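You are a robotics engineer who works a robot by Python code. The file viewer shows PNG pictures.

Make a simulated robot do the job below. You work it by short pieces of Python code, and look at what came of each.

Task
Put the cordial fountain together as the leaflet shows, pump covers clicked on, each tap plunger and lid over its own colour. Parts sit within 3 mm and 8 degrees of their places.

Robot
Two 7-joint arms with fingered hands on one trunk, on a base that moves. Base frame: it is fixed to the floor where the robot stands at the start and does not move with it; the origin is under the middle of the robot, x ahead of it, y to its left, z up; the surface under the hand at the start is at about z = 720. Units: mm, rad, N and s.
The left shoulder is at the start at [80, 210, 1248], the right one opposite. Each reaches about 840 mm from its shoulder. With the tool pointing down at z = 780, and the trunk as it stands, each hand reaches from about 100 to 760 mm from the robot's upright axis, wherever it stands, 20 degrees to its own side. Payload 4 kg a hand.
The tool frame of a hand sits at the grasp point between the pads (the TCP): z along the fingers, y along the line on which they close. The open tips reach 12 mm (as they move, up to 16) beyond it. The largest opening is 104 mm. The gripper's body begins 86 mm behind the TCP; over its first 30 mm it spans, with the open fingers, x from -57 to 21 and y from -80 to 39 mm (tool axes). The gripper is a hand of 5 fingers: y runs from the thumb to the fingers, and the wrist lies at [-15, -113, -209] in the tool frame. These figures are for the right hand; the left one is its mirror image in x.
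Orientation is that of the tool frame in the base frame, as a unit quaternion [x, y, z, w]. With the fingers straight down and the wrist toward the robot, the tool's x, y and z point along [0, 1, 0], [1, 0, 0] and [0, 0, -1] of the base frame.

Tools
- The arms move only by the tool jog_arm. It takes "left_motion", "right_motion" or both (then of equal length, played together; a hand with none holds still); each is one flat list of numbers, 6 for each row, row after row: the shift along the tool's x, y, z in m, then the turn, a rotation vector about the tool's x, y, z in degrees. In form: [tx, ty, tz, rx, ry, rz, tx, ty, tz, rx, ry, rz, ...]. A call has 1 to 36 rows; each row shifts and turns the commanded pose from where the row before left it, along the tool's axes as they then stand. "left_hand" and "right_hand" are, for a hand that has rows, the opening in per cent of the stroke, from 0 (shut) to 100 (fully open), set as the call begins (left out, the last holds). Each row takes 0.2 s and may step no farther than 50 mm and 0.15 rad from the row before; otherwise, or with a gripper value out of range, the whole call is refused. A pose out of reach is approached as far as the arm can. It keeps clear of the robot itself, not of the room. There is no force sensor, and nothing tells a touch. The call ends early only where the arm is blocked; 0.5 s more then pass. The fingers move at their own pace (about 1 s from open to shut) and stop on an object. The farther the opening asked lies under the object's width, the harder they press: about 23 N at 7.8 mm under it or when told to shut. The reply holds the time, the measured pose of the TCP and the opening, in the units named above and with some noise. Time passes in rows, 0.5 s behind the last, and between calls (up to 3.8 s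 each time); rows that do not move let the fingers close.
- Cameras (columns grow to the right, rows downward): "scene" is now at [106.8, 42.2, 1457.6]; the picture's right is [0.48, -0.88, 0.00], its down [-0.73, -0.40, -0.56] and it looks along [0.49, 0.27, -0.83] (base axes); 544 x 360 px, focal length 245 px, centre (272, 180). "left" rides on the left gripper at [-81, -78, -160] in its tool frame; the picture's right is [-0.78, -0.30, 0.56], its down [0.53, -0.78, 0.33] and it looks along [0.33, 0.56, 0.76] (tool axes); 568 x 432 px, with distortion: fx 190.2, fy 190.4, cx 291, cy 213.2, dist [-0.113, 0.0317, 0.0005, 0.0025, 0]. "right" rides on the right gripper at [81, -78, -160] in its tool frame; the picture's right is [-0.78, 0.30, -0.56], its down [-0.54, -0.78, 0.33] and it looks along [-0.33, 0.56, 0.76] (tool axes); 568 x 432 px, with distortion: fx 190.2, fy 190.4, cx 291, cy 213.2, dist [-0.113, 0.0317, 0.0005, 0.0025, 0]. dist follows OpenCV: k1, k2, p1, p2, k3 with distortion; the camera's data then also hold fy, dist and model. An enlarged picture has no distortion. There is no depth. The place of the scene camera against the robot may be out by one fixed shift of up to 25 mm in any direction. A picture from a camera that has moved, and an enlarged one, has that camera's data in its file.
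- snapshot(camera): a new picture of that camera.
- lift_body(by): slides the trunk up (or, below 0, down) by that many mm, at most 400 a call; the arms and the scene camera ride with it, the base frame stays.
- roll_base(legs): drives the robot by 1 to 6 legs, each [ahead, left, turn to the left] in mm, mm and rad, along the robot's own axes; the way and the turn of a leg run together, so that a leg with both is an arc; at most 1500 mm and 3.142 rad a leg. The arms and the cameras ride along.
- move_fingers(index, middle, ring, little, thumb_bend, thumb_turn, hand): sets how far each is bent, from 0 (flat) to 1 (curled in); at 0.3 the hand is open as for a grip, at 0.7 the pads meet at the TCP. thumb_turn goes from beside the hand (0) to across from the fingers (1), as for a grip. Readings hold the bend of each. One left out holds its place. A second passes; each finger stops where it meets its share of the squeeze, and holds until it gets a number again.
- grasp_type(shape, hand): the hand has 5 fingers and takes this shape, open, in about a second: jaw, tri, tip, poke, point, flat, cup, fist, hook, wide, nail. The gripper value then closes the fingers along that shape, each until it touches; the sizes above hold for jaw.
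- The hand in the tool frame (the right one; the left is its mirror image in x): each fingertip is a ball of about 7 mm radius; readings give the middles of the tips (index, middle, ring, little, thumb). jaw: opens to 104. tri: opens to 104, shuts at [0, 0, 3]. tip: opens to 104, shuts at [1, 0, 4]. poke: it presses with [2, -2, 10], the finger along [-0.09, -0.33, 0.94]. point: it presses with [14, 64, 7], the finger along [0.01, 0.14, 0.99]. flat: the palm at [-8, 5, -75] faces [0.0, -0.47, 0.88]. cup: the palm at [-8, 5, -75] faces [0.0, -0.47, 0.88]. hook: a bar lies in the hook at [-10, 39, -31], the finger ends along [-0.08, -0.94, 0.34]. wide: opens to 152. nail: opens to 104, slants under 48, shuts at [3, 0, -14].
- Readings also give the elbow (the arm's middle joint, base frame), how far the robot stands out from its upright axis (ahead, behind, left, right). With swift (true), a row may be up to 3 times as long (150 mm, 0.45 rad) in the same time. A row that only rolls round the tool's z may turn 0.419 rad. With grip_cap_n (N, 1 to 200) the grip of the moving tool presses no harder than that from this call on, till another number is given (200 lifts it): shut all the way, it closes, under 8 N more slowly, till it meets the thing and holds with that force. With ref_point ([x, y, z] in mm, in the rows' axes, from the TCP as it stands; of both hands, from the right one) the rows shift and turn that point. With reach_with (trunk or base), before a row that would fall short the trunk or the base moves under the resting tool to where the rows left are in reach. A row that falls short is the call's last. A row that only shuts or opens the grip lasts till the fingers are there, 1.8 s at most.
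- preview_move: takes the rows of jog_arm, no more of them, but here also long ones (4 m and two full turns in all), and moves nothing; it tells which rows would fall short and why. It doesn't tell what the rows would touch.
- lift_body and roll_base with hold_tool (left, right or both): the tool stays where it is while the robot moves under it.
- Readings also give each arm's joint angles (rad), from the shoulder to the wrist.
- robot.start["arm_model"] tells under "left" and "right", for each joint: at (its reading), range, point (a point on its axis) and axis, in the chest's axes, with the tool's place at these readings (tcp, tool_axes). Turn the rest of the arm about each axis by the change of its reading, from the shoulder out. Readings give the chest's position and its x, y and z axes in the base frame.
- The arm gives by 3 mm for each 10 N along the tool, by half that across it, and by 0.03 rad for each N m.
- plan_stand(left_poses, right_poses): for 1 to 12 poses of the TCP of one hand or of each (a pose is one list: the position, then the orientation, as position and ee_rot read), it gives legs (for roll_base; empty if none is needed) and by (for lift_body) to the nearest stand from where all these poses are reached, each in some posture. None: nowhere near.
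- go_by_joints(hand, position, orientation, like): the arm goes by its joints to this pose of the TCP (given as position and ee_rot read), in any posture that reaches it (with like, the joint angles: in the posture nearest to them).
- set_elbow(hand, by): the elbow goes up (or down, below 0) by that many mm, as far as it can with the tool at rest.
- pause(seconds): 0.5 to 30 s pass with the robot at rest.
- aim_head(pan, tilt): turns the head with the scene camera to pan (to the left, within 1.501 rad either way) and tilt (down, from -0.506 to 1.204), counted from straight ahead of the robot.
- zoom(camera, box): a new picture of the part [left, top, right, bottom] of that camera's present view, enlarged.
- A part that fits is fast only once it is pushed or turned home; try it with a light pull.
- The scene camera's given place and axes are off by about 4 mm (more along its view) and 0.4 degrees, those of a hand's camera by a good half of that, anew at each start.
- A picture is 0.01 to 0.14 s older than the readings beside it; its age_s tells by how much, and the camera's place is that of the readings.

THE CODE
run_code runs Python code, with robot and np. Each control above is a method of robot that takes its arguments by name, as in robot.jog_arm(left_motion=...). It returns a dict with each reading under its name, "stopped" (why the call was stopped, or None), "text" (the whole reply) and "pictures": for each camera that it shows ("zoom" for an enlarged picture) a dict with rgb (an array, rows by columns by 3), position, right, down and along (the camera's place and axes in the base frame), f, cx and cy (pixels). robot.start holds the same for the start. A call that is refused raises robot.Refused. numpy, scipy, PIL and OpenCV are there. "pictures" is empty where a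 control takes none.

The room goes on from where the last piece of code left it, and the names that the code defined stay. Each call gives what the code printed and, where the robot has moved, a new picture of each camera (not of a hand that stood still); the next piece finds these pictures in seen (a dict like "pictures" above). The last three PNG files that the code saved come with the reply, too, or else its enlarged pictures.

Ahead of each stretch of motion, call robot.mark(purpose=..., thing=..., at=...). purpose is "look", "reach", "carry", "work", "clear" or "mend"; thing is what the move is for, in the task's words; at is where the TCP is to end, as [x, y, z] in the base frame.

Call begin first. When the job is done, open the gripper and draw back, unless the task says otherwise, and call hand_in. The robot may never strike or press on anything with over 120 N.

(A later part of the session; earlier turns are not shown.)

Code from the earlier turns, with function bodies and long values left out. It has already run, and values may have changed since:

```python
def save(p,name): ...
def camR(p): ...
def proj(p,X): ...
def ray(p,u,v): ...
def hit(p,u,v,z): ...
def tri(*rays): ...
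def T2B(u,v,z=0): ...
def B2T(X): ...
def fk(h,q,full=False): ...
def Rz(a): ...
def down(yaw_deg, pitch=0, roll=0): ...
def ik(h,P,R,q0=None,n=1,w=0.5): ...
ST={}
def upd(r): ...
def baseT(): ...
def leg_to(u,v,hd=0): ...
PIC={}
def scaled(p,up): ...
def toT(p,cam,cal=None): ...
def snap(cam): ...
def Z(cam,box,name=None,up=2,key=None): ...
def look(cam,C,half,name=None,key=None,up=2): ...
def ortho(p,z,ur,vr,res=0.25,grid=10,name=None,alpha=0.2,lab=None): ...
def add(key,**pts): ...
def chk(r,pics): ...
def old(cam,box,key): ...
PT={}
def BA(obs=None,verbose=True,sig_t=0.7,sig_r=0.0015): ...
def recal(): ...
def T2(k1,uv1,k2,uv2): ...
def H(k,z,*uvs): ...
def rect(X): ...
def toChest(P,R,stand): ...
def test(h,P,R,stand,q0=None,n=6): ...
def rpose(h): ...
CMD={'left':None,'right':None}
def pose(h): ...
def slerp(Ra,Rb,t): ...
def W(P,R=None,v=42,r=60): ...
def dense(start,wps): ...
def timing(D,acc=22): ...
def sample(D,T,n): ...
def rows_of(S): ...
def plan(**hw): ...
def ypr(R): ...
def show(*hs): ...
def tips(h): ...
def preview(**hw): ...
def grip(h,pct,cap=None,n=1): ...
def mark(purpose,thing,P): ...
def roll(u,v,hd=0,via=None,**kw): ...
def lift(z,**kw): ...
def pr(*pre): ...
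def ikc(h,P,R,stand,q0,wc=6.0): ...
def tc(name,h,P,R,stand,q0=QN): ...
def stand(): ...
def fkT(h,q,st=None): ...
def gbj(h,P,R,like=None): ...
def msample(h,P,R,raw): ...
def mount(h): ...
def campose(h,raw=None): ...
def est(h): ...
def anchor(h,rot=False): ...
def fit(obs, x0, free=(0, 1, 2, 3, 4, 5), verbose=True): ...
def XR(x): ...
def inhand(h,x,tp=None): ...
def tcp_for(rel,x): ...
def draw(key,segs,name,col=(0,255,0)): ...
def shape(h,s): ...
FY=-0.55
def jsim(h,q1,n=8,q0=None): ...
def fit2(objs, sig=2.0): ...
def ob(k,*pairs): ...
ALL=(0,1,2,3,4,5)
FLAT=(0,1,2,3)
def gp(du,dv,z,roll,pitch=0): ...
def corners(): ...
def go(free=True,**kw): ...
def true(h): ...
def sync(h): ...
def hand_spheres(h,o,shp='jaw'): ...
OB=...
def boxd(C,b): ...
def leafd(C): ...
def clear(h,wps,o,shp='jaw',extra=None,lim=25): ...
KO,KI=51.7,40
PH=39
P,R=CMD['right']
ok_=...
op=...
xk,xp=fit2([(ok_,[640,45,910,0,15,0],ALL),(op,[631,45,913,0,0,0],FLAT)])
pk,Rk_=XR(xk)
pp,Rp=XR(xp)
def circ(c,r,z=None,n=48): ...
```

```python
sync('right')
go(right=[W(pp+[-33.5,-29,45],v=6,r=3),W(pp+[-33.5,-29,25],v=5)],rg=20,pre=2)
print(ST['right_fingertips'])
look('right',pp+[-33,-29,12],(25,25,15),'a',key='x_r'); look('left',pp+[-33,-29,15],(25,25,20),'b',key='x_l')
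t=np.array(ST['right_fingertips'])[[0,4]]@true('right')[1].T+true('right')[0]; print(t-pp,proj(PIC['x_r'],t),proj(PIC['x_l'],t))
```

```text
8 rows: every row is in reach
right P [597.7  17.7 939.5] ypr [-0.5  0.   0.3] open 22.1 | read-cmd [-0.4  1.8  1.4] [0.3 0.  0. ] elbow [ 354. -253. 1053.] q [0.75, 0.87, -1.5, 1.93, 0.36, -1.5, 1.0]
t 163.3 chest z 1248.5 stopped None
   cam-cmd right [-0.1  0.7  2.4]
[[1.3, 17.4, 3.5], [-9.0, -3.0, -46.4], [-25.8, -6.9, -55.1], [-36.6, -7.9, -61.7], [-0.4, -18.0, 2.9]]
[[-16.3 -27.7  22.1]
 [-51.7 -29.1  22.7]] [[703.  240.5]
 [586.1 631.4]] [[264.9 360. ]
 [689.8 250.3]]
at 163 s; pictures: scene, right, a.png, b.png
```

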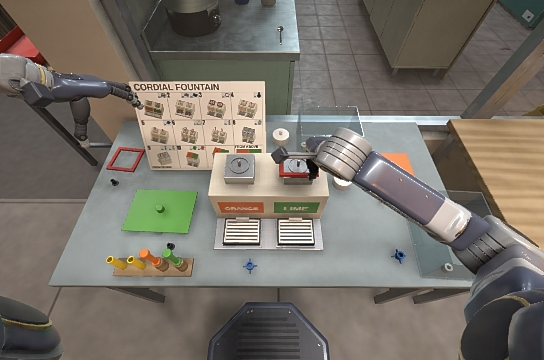

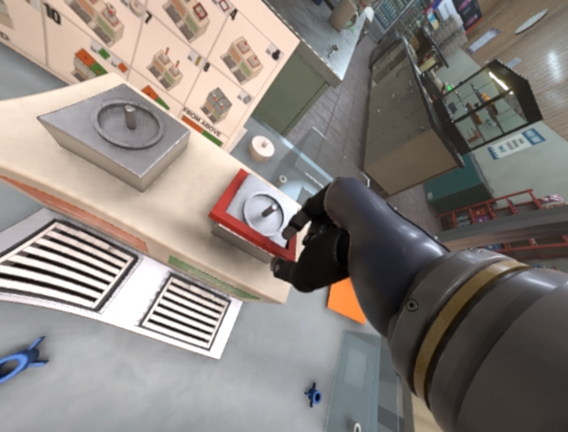

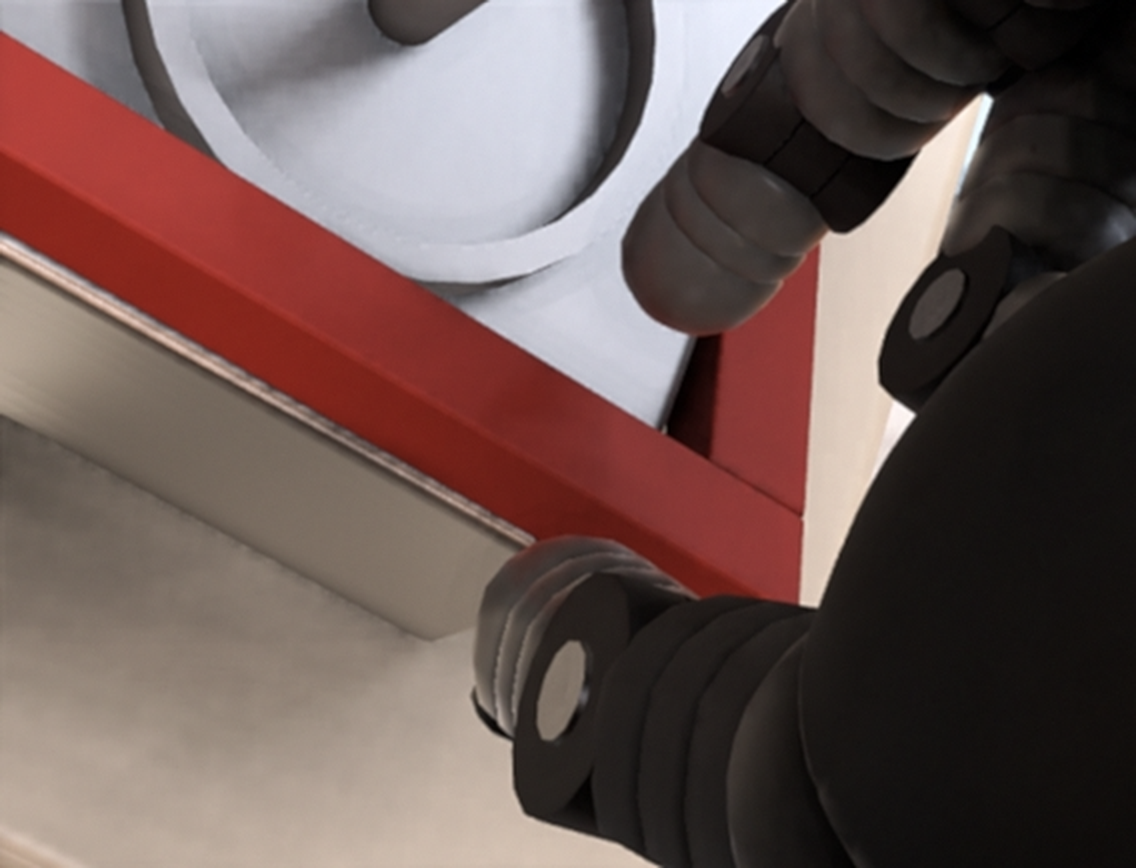

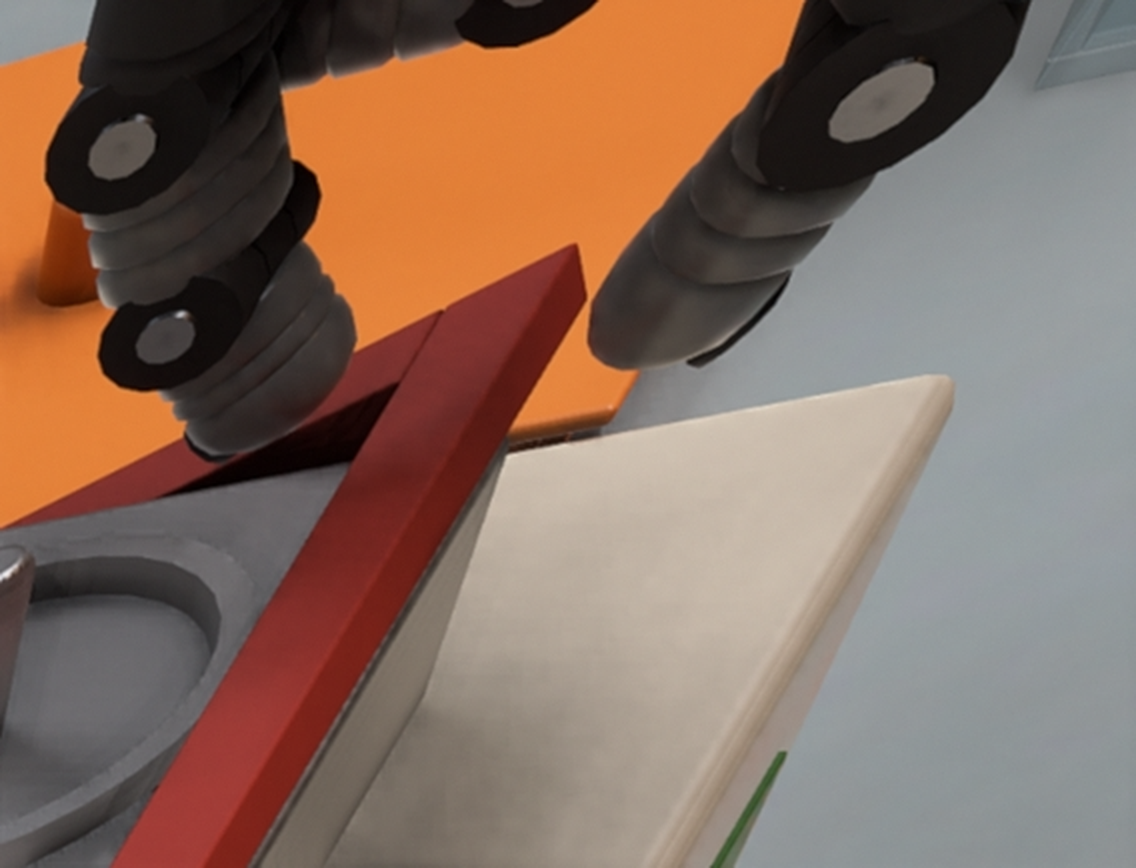

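```python
import inspect
show()
print(OB)
print(PT)
```

```text
left P [ 633.1  463.2 1068.7] ypr [-31.8   0.1   0.1] open 123.3 elbow [ 289.  601. 1126.] q [1.21, 1.2, -1.05, 1.59, 1.38, -1.45, -0.32]
right P [597.7  17.7 939.5] ypr [-0.5  0.   0.3] open 22.1 | read-cmd [-0.4  1.8  1.4] [0.3 0.  0. ] elbow [ 354. -253. 1053.] q [0.75, 0.87, -1.5, 1.93, 0.36, -1.5, 1.0]
t 163.3 chest z 1248.5 stopped None
{'body': ((557.5, -40, 720), (707, 290, 879)), 'platL': ((592, 165, 879), (671, 244, 913)), 'platR': ((591, 5, 879), (670, 84, 913)), 'pinL': ((627, 200, 913), (636, 209, 938)), 'pinR': ((626, 41, 913), (635, 50, 938)), 'B1': ((779, -186, 720), (927, 20, 871)), 'B2': ((372, -458, 720), (580, -305, 871)), 'plO': ((395, 412, 720), (423, 441, 863)), 'plG': ((395, 357, 720), (423, 386, 863)), 'tu1': ((400, 533, 720), (420, 552, 803)), 'tu2': ((400, 478, 720), (420, 497, 803)), 'C2': ((667, -160, 720), (728, -99, 770)), 'C1': ((870, 48, 720), (932, 110, 770)), 'trays': ((466, -11, 720), (548, 262, 768)), 'wall': ((1003, -1500, 0), (1100, 1500, 740)), 'pillar': ((1003, 560, 0), (1100, 1100, 2000))}
{'pinL': array([631.8, 204.7, 938.2]), 'pinR': array([630.7,  45.2, 937.4]), 'LBL': array([670.4, 243.6, 914.4]), 'LBR': array([670.2, 165.2, 913.6]), 'LFR': array([592.7, 165.9, 913.7]), 'LFL': array([593.6, 243.8, 913.5]), 'RBL': array([670.7,  83.3, 912.7]), 'RBR': array([669.7,   5.6, 913.4]), 'RFR': array([591.8,   6.1, 913.2]), 'RFL': array([592.1,  84. , 912.7]), 'aFL': array([459.3, 289.5, 730.2]), 'aFR': array([456.4, -37.8, 728.8]), 'I1': array([410.6, 180.5, 737.9]), 'gBR': array([656.8, 369.7, 730.2]), 'gFR': array([509.2, 376.7, 730.9]), 'oBL': array([ 822.4, -247.6,  729. ]), 'oFL': array([ 614.8, -245.7,  730.5]), 'T2BL': array([ 941.7, -243.5,  739.5]), 'T2BR': array([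 951.5, -351.5,  740.1]), 'T2FR': array([ 873.4, -359.2,  739.4]), 'C2': array([ 697.2, -130. ,  769. ]), 'C1': array([901.2,  79.1, 770.3]), 'seat1': array([854.9,  -7.5, 744.5]), 'lfTR': array([900.5, 137.4, 985.3]), 'gBL': array([667.5, 576.3, 729.1]), 'gFL': array([519. , 582.9, 730.9]), 'tu1': array([410.3, 541. , 804.2]), 'tu2': array([409.7, 486.2, 804.1]), 'plO': array([409.3, 425.9, 863.7]), 'plG': array([408.7, 371. , 863.2]), 'S1': array([697.1, 666.8, 741.9]), 'S2': array([469.1, 421.3, 743.6]), 'T1BR': array([520.1, 649.8, 741.8]), 'T1FL': array([389.6, 682.8, 741.4]), 'T1BL': array([490.4, 722.9, 742. ]), 'oBR': array([ 821.5, -396.2,  730. ]), 'K2BR': array([ 610.4, -169.1,  724.8]), 'K2FR': array([ 513.5, -204.4,  724.3]), 'K2FL': array([ 477.9, -106.9,  725. ]), 'K2BL': array([574.7, -71.7, 723.4]), 'I2': array([ 437.7, -259.6,  738. ]), 'seat2': array([ 399.9, -382.9,  741.9]), 'oFR': array([ 614.2, -392.9,  731.3]), 'T1FR': array([419.3, 609.1, 740.1]), 'K1FL': array([758.1, 718.1, 727.8]), 'K1FR': array([745.7, 616.6, 727.1]), 'tabFL': array([363.7, 743.5, 717.6]), 'G1BL': array([660.2, 708.1, 736.3]), 'G1BR': array([658.4, 636.5, 736.3]), 'G1FR': array([557.2, 638.7, 736.3]), 'G1FL': array([558.8, 710.3, 736.4]), 'K1BR': array([846.8, 603.1, 726.7]), 'G2BL': array([984.5, 693.3, 735. ]), 'G2FL': array([912.2, 694.8, 735.4]), 'K1BL': array([860.4, 705.1, 726.9]), 'gk': array([588.7, 476.7, 749.9]), 'G2BR': array([978.7, 592.2, 738. ]), 'G2FR': array([907.8, 593.9, 737.4]), 'lfTL': array([901.2, 554.6, 985.3]), 'pLBL': array([547.9, 261.6, 735. ]), 'pLBR': array([547.1, 149.4, 735.9]), 'pLFR': array([465.9, 150. , 735.7]), 'pLFL': array([467.1, 261.8, 734.6]), 'T2FL': array([ 851.4, -243.8,  736.3]), 'B1BL': array([926.6,  15.6, 870.1]), 'B1BR': array([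 924.5, -185. ,  867.9]), 'B1FL': array([782.2,  19.2, 870.6]), 'B1bFR': array([ 778.5, -183.7,  719.5]), 'lbBR': array([943.3, 136.9, 722.9]), 'B1FR': array([ 780.4, -182. ,  865.3])}
at 163 s; pictures: none, as the robot has not moved
```

```python
look('right',pp+[-10,0,0],80,'a',key='r0'); look('left',pp+[0,0,0],80,'b',key='l0'); look('scene',pp+[0,0,0],110,'c',key='s0')
print(tips('right')-pp)
```

```text
[[-16.5 -26.   22.9]
 [-36.9 -36.3  72.7]
 [-41.  -53.1  81.3]
 [-42.  -64.   87.9]
 [-51.9 -27.4  23.5]]
at 163 s; pictures: a.png, b.png, c.png
```

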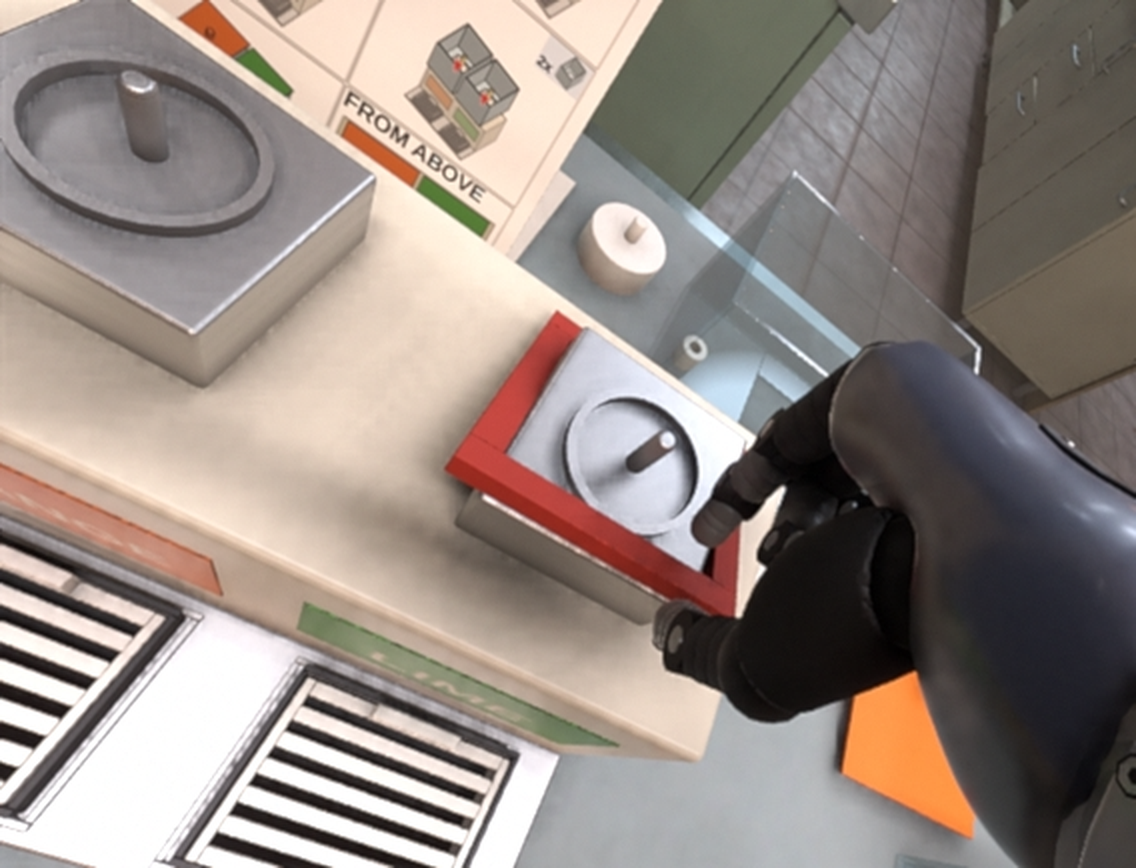

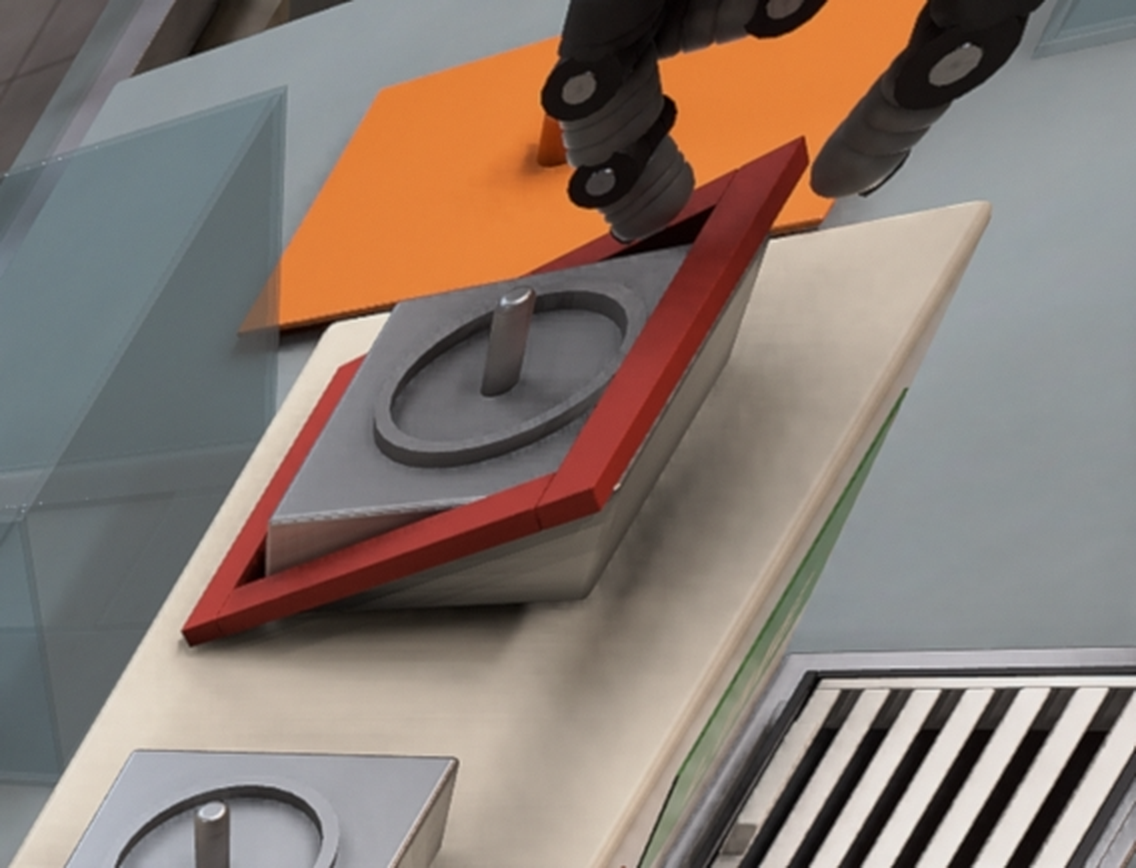

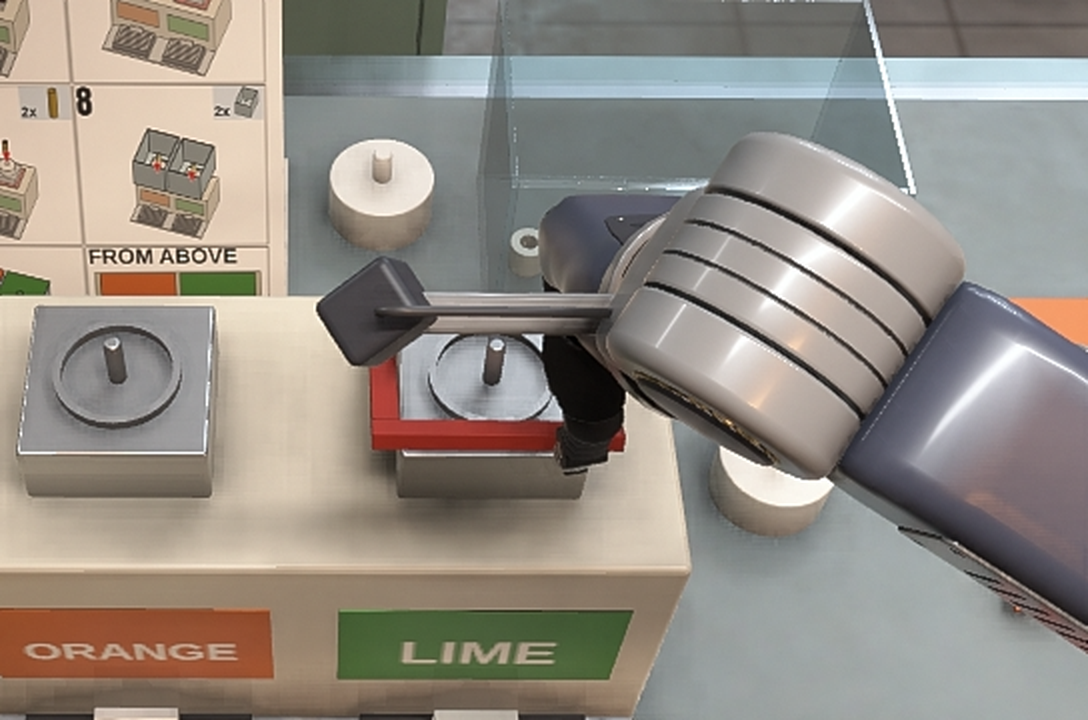

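```python
P=pp+[-33.5,-30.5,11.5]
mark('mend','right gasket',P)
go(right=[W(P,down(-0.5),v=8)])
print(tips('right')-pp)
look('right',pp+[-25,-20,0],45,'a',key='r0'); look('left',pp+[-20,-10,0],55,'b',key='l0')
```

```text
right P [596.9  16.1 926.7] ypr [-0.5 -0.1  0.3] open 22.2 | read-cmd [-1.1  1.7  2.1] [ 0.3 -0.1  0. ] elbow [ 347. -253. 1049.] q [0.78, 0.84, -1.53, 1.92, 0.34, -1.47, 0.99]
t 164.1 chest z 1248.6 stopped None
   cam-cmd right [0.1 1.  2. ]
[[-17.2 -27.6  10.1]
 [-37.8 -38.   59.9]
 [-41.8 -54.8  68.5]
 [-42.9 -65.7  75. ]
 [-52.6 -29.   10.6]]
at 164 s; pictures: scene, right, a.png, b.png
```

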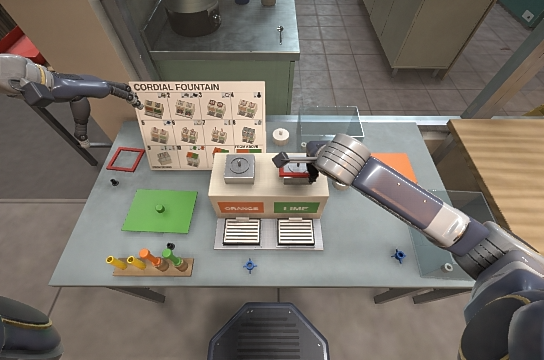

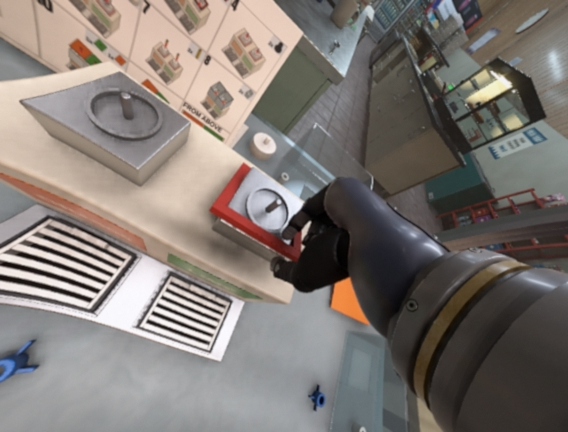

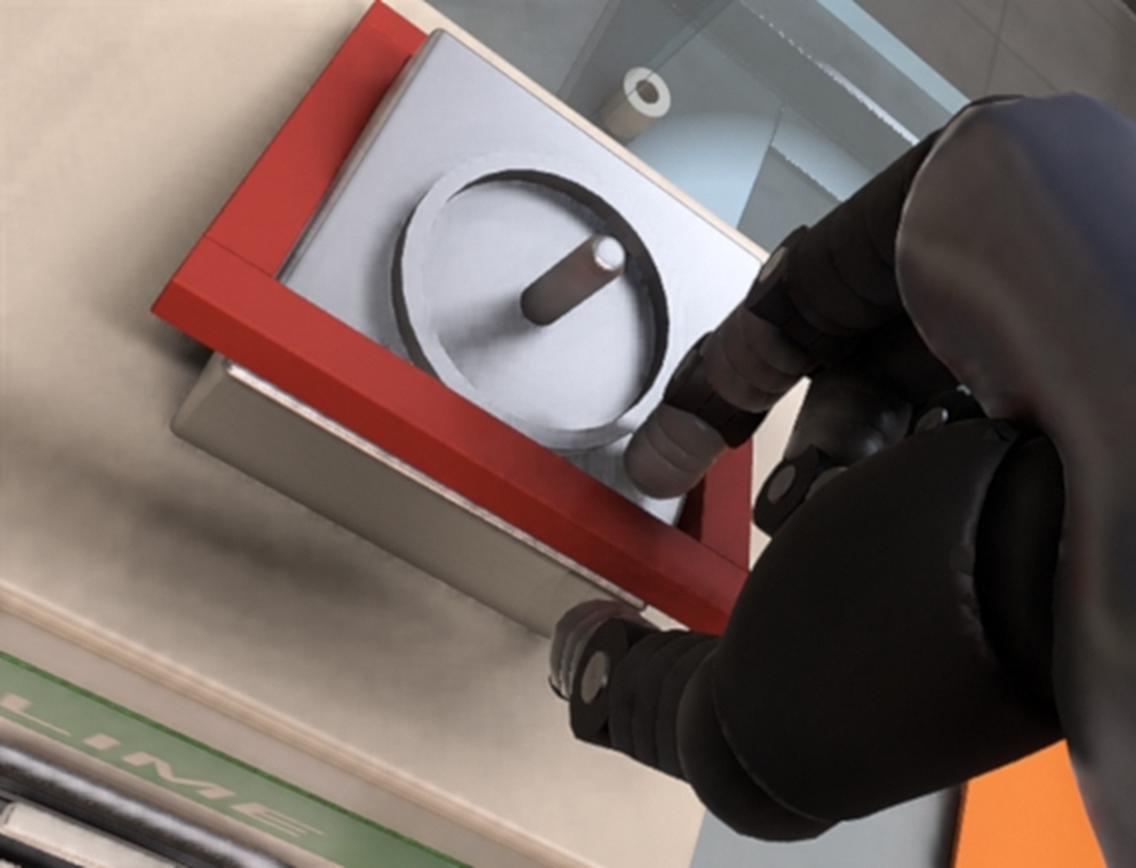

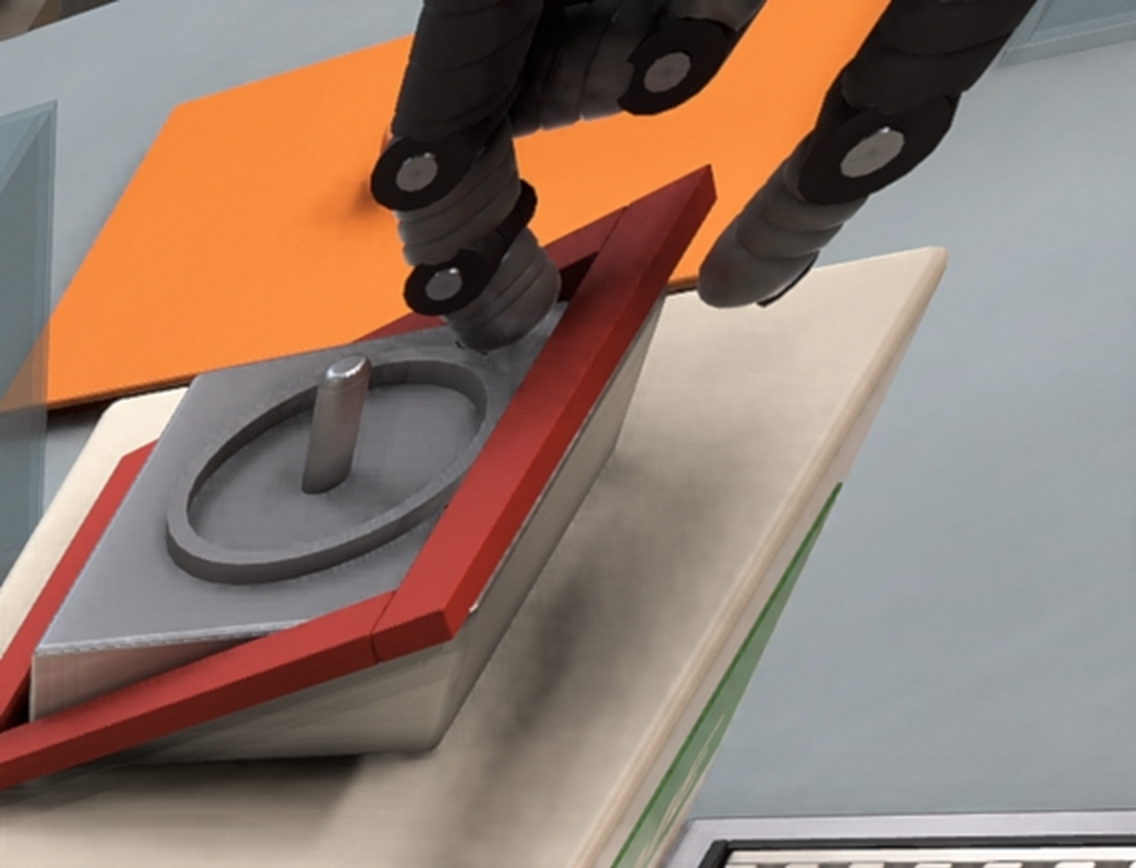

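```python
grip('right',0,cap=10,n=5)
print(tips('right')-pp)
look('right',pp+[-15,-10,0],55,'a',key='r0'); look('left',pp+[0,0,0],70,'b',key='l0')
```

```text
right P [596.9  15.6 926.9] ypr [-0.6 -0.4  0.4] open 7.5 | read-cmd [-1.2  1.2  2.3] [ 0.4 -0.4 -0.1] elbow [ 347. -253. 1049.] q [0.78, 0.84, -1.53, 1.92, 0.34, -1.47, 0.99]
t 166.1 chest z 1248.5 stopped None
[[0.5, 10.8, 4.0], [-7.9, -2.7, -53.9], [-25.2, -7.4, -62.0], [-36.0, -6.6, -67.6], [-0.5, -10.7, 3.0]]
[[-23.8 -28.9   9.8]
 [-37.8 -37.6  67.6]
 [-42.8 -54.9  75.5]
 [-42.1 -65.7  81. ]
 [-45.3 -29.7  10.7]]
at 166 s; pictures: scene, right, a.png, b.png
```

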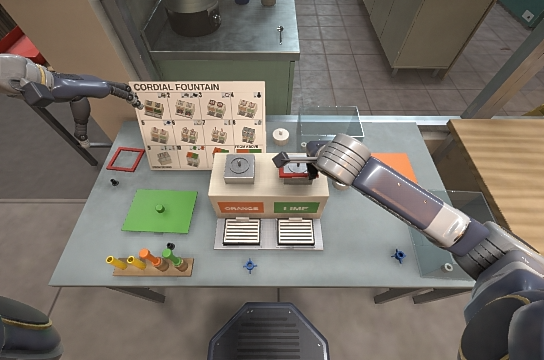

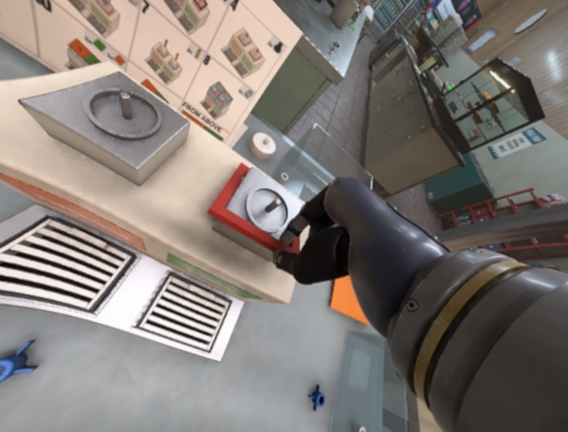

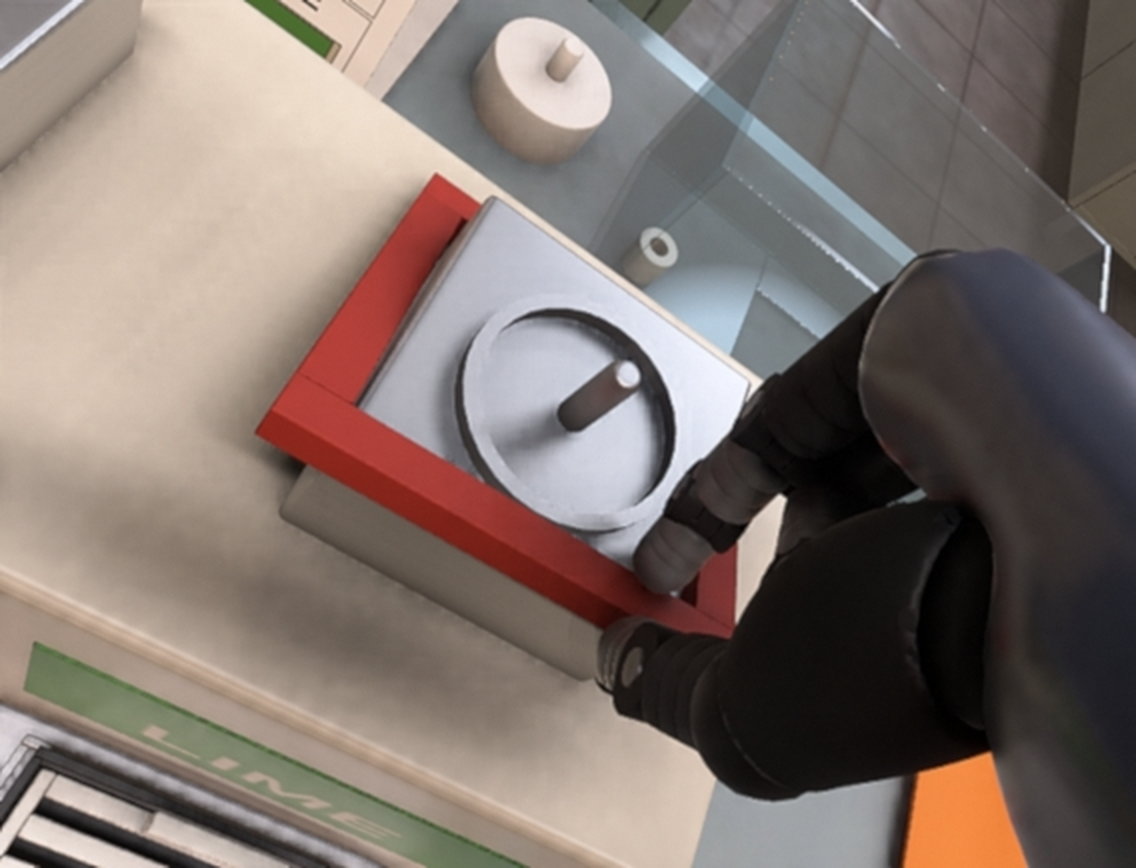

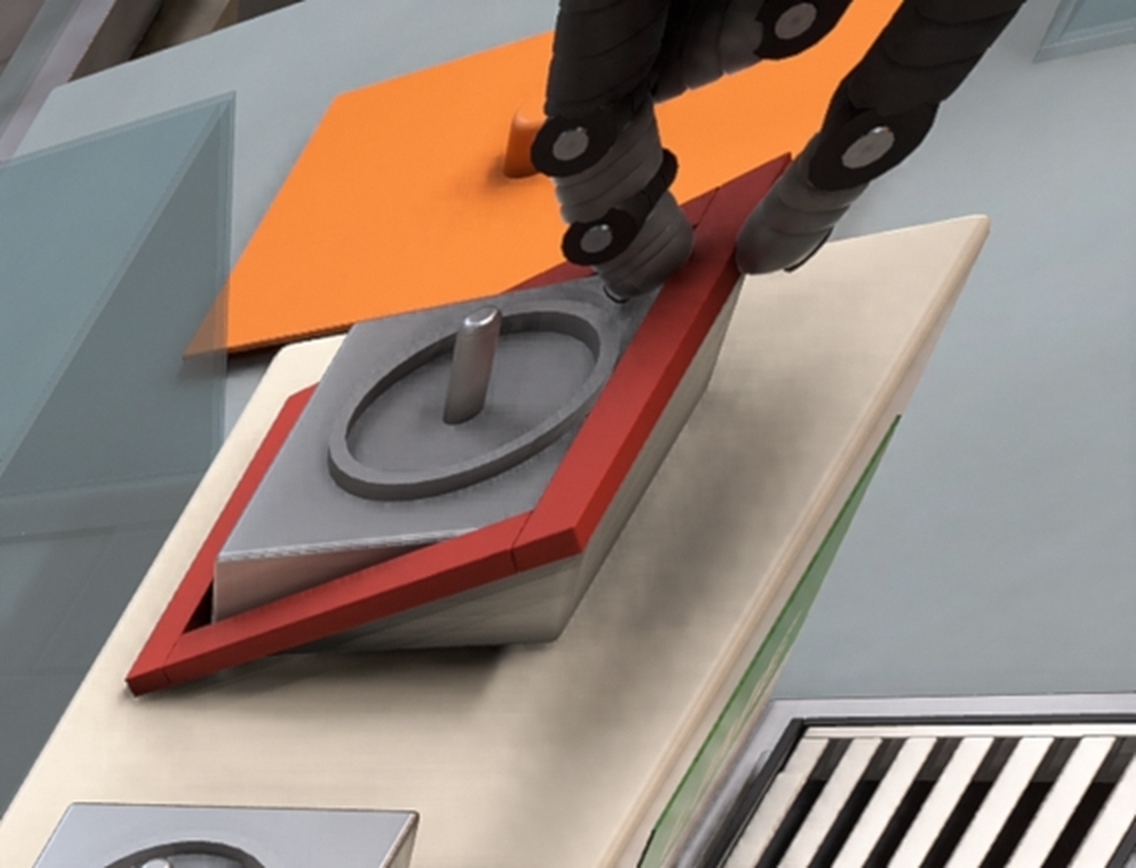

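```python
P0=CMD['right'][0].copy()
P=P0+[-12.0,0,-0.5]
mark('mend','right gasket',P)
go(right=[W(P0+[-6,0,0.8],down(-0.5,-11),v=3,r=3),W(P,down(-0.5,-18),v=3)])
print(tips('right')-pp)
look('right',pp+[-15,-10,0],60,'a',key='r0'); look('left',pp+[0,0,0],70,'b',key='l0')
```

```text
6 rows: every row is in reach
right P [584.2  16.5 924.8] ypr [ -0.2 -18.1  -0.1] open 5.1 | read-cmd [-1.8  2.1  0.7] [-0.1 -0.1  0.3] elbow [ 289. -267. 1028.] q [1.03, 0.73, -1.91, 2.06, -0.18, -1.29, 1.16]
t 167.7 chest z 1248.5 stopped None
   cam-cmd right [-1.   2.   2.1]
[[-41.4 -25.9  11.5]
 [-66.7 -36.1  62.1]
 [-71.7 -53.   67.6]
 [-74.8 -64.8  73. ]
 [-52.5 -27.8   8.3]]
at 168 s; pictures: scene, right, a.png, b.png
```

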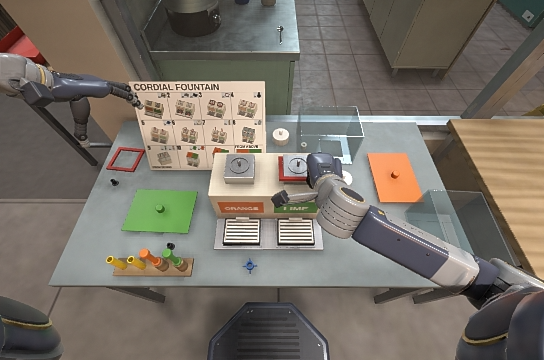

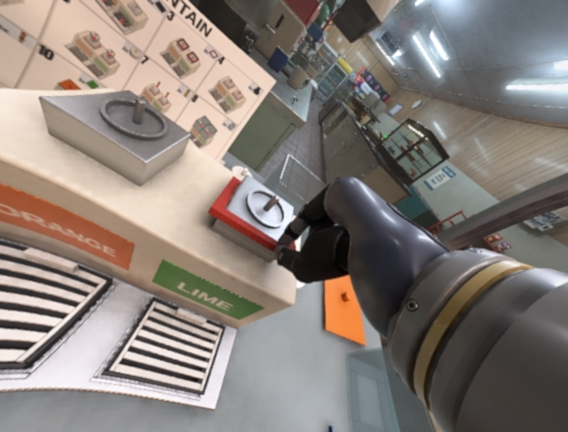

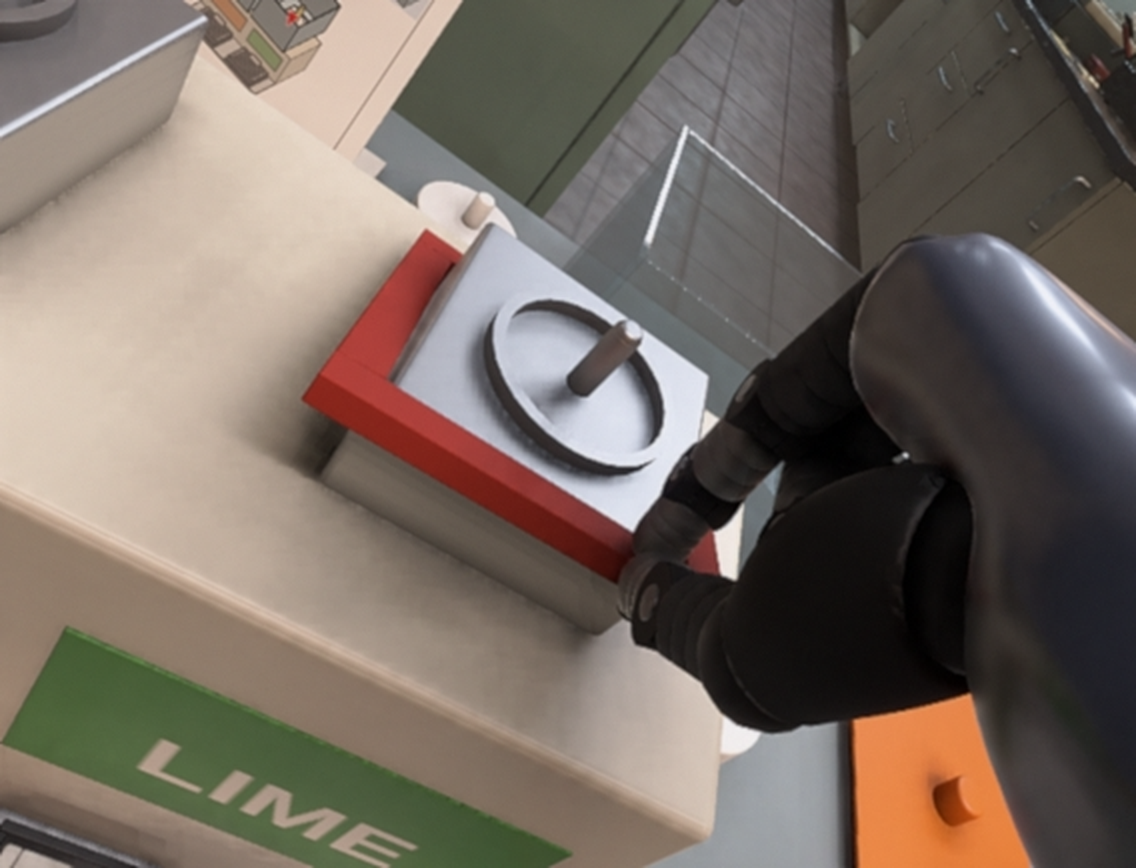

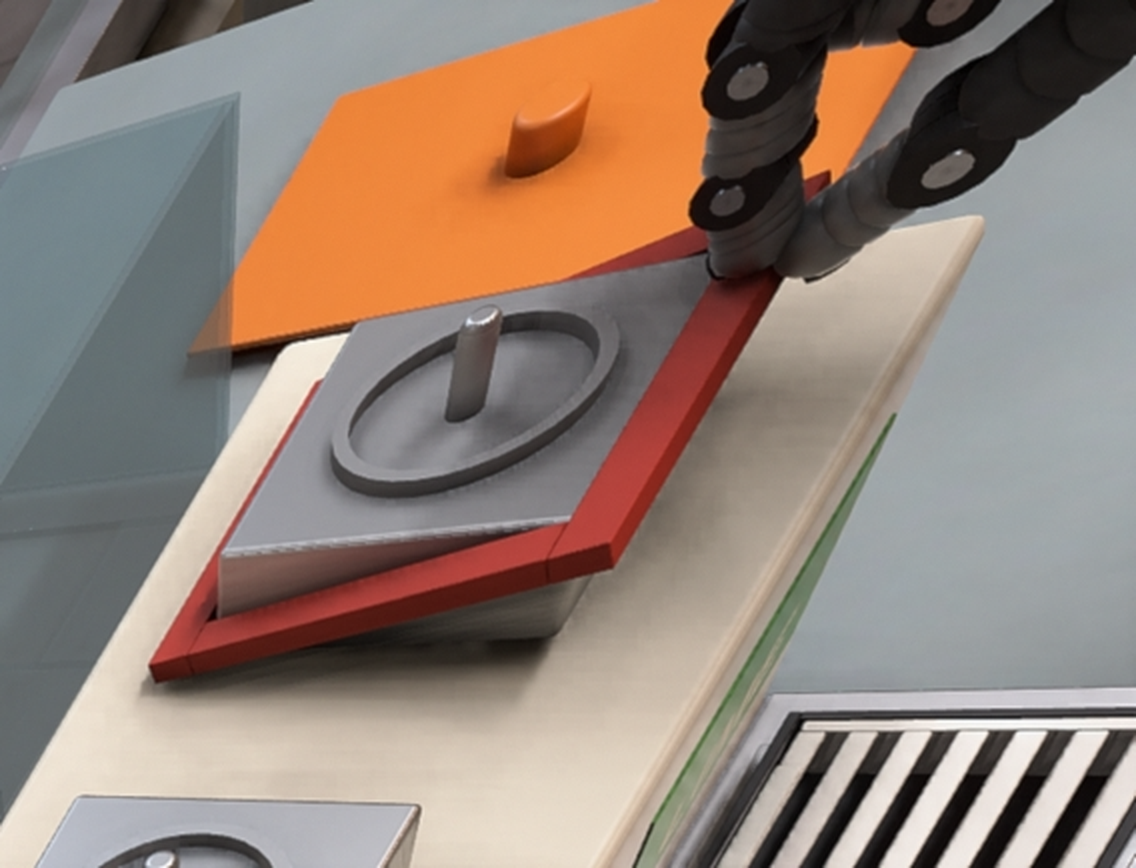

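```python
og=ob('l0',((-KO,KO,4),(611,544)),((-KO,KO,-4),(613,568)),((KO,KO,4),(149,666)),((KO,KO,-4),(156,683)),((-KO,-KO,4),(829,171)))+ob('r0',((KO,KO,4),(427,229)),((-KO,KO,4),(323,372)),((-KO,KO,-4),(302,399)))
obk=ob('l0',((PH,PH,0),(220,553)),((-PH,PH,-34),(555,636)),((0,0,24.5),(483,316)))+ob('r0',((PH,PH,0),(491,223)),((PH,-PH,0),(708,377)),((-PH,PH,-34),(320,479)),((-PH,-PH,-34),(596,634)),((0,0,24.5),(631,329)))
xg,xb=fit2([(og,[*(pp+[0,0,-12]),0,15,0],ALL),(obk,[*pp,FY,0,0],(0,1,2,3))])
print(xg[:3]-xb[:3],xg[3:]-xb[3:])
p,R=XR(xg)
for m in [(-KO,0,4),(-KI,0,4),(-KI,0,-4),(KI,0,4),(KI,0,-4),(KO,0,-4)]: print(m,(R@m+p-xb[:3]).round(1))
print(ST['right_fingertips'])
look('left',pp+[-45,-25,10],35,'a',key='l1')
```

```text
fit [634.   45.  899.5  -0.4  16.7   0.2]
fit [632.1  44.7 913.   -0.5   0.    0. ]
res [3, 2, 2, 2, 0, 1, 1, 2, 2, 3, 1, 1, 1, 2, 1, 1] shifts {'l0': [1.1, 0.3, -0.7], 'r0': [-1.1, -0.3, 0.7]}
[  1.9   0.4 -13.5] [ 0.2 16.7  0.2]
(-51.7, 0, 4) [-46.4   0.7   5.2]
(-40, 0, 4) [-35.2   0.6   1.8]
(-40, 0, -4) [-37.5   0.6  -5.8]
(40, 0, 4) [ 41.4   0.1 -21.2]
(40, 0, -4) [ 39.1   0.2 -28.8]
(51.7, 0, -4) [ 50.3   0.1 -32.2]
[[2.5, 5.6, 2.0], [-7.9, -2.7, -53.9], [-24.8, -5.7, -60.7], [-36.7, -6.9, -66.7], [0.5, -6.0, 1.6]]
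at 168 s; pictures: a.png
```

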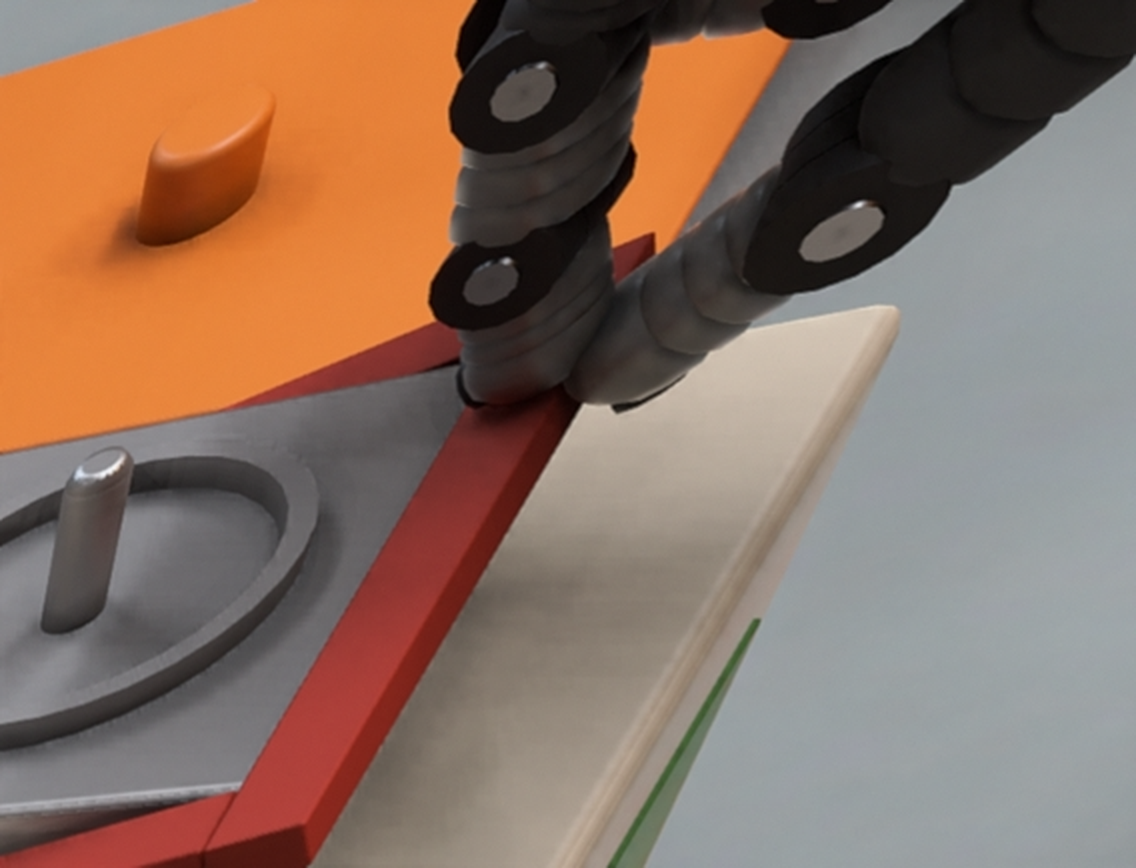

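```python
P0=CMD['right'][0].copy()
P=P0+[-6.5,0,-14]
mark('mend','right gasket',P)
go(right=[W(P0+[-5.5,0,-4],None,v=3,r=2),W(P,None,v=4)],free=False)
print(tips('right')-pp)
look('right',pp+[-15,-10,-10],60,'a',key='r0'); look('left',pp+[0,0,-10],70,'b',key='l0')
```

```text
5 rows: every row is in reach
right P [579.3  14.1 909.4] ypr [ -0.3 -18.1  -0.1] open 0.0 | read-cmd [-0.3 -0.3 -0.7] [-0.1 -0.1  0.2] elbow [ 282. -268. 1025.] q [1.08, 0.72, -1.99, 2.04, -0.23, -1.26, 1.2]
t 169.1 chest z 1248.5 stopped None
   cam-cmd right [-0.3  0.7  1.5]
[[-48.3 -26.8  -6.5]
 [-72.2 -38.8  42.7]
 [-77.3 -55.5  49.2]
 [-79.6 -66.4  55.8]
 [-53.4 -31.5  -6.3]]
at 169 s; pictures: scene, right, a.png, b.png
```

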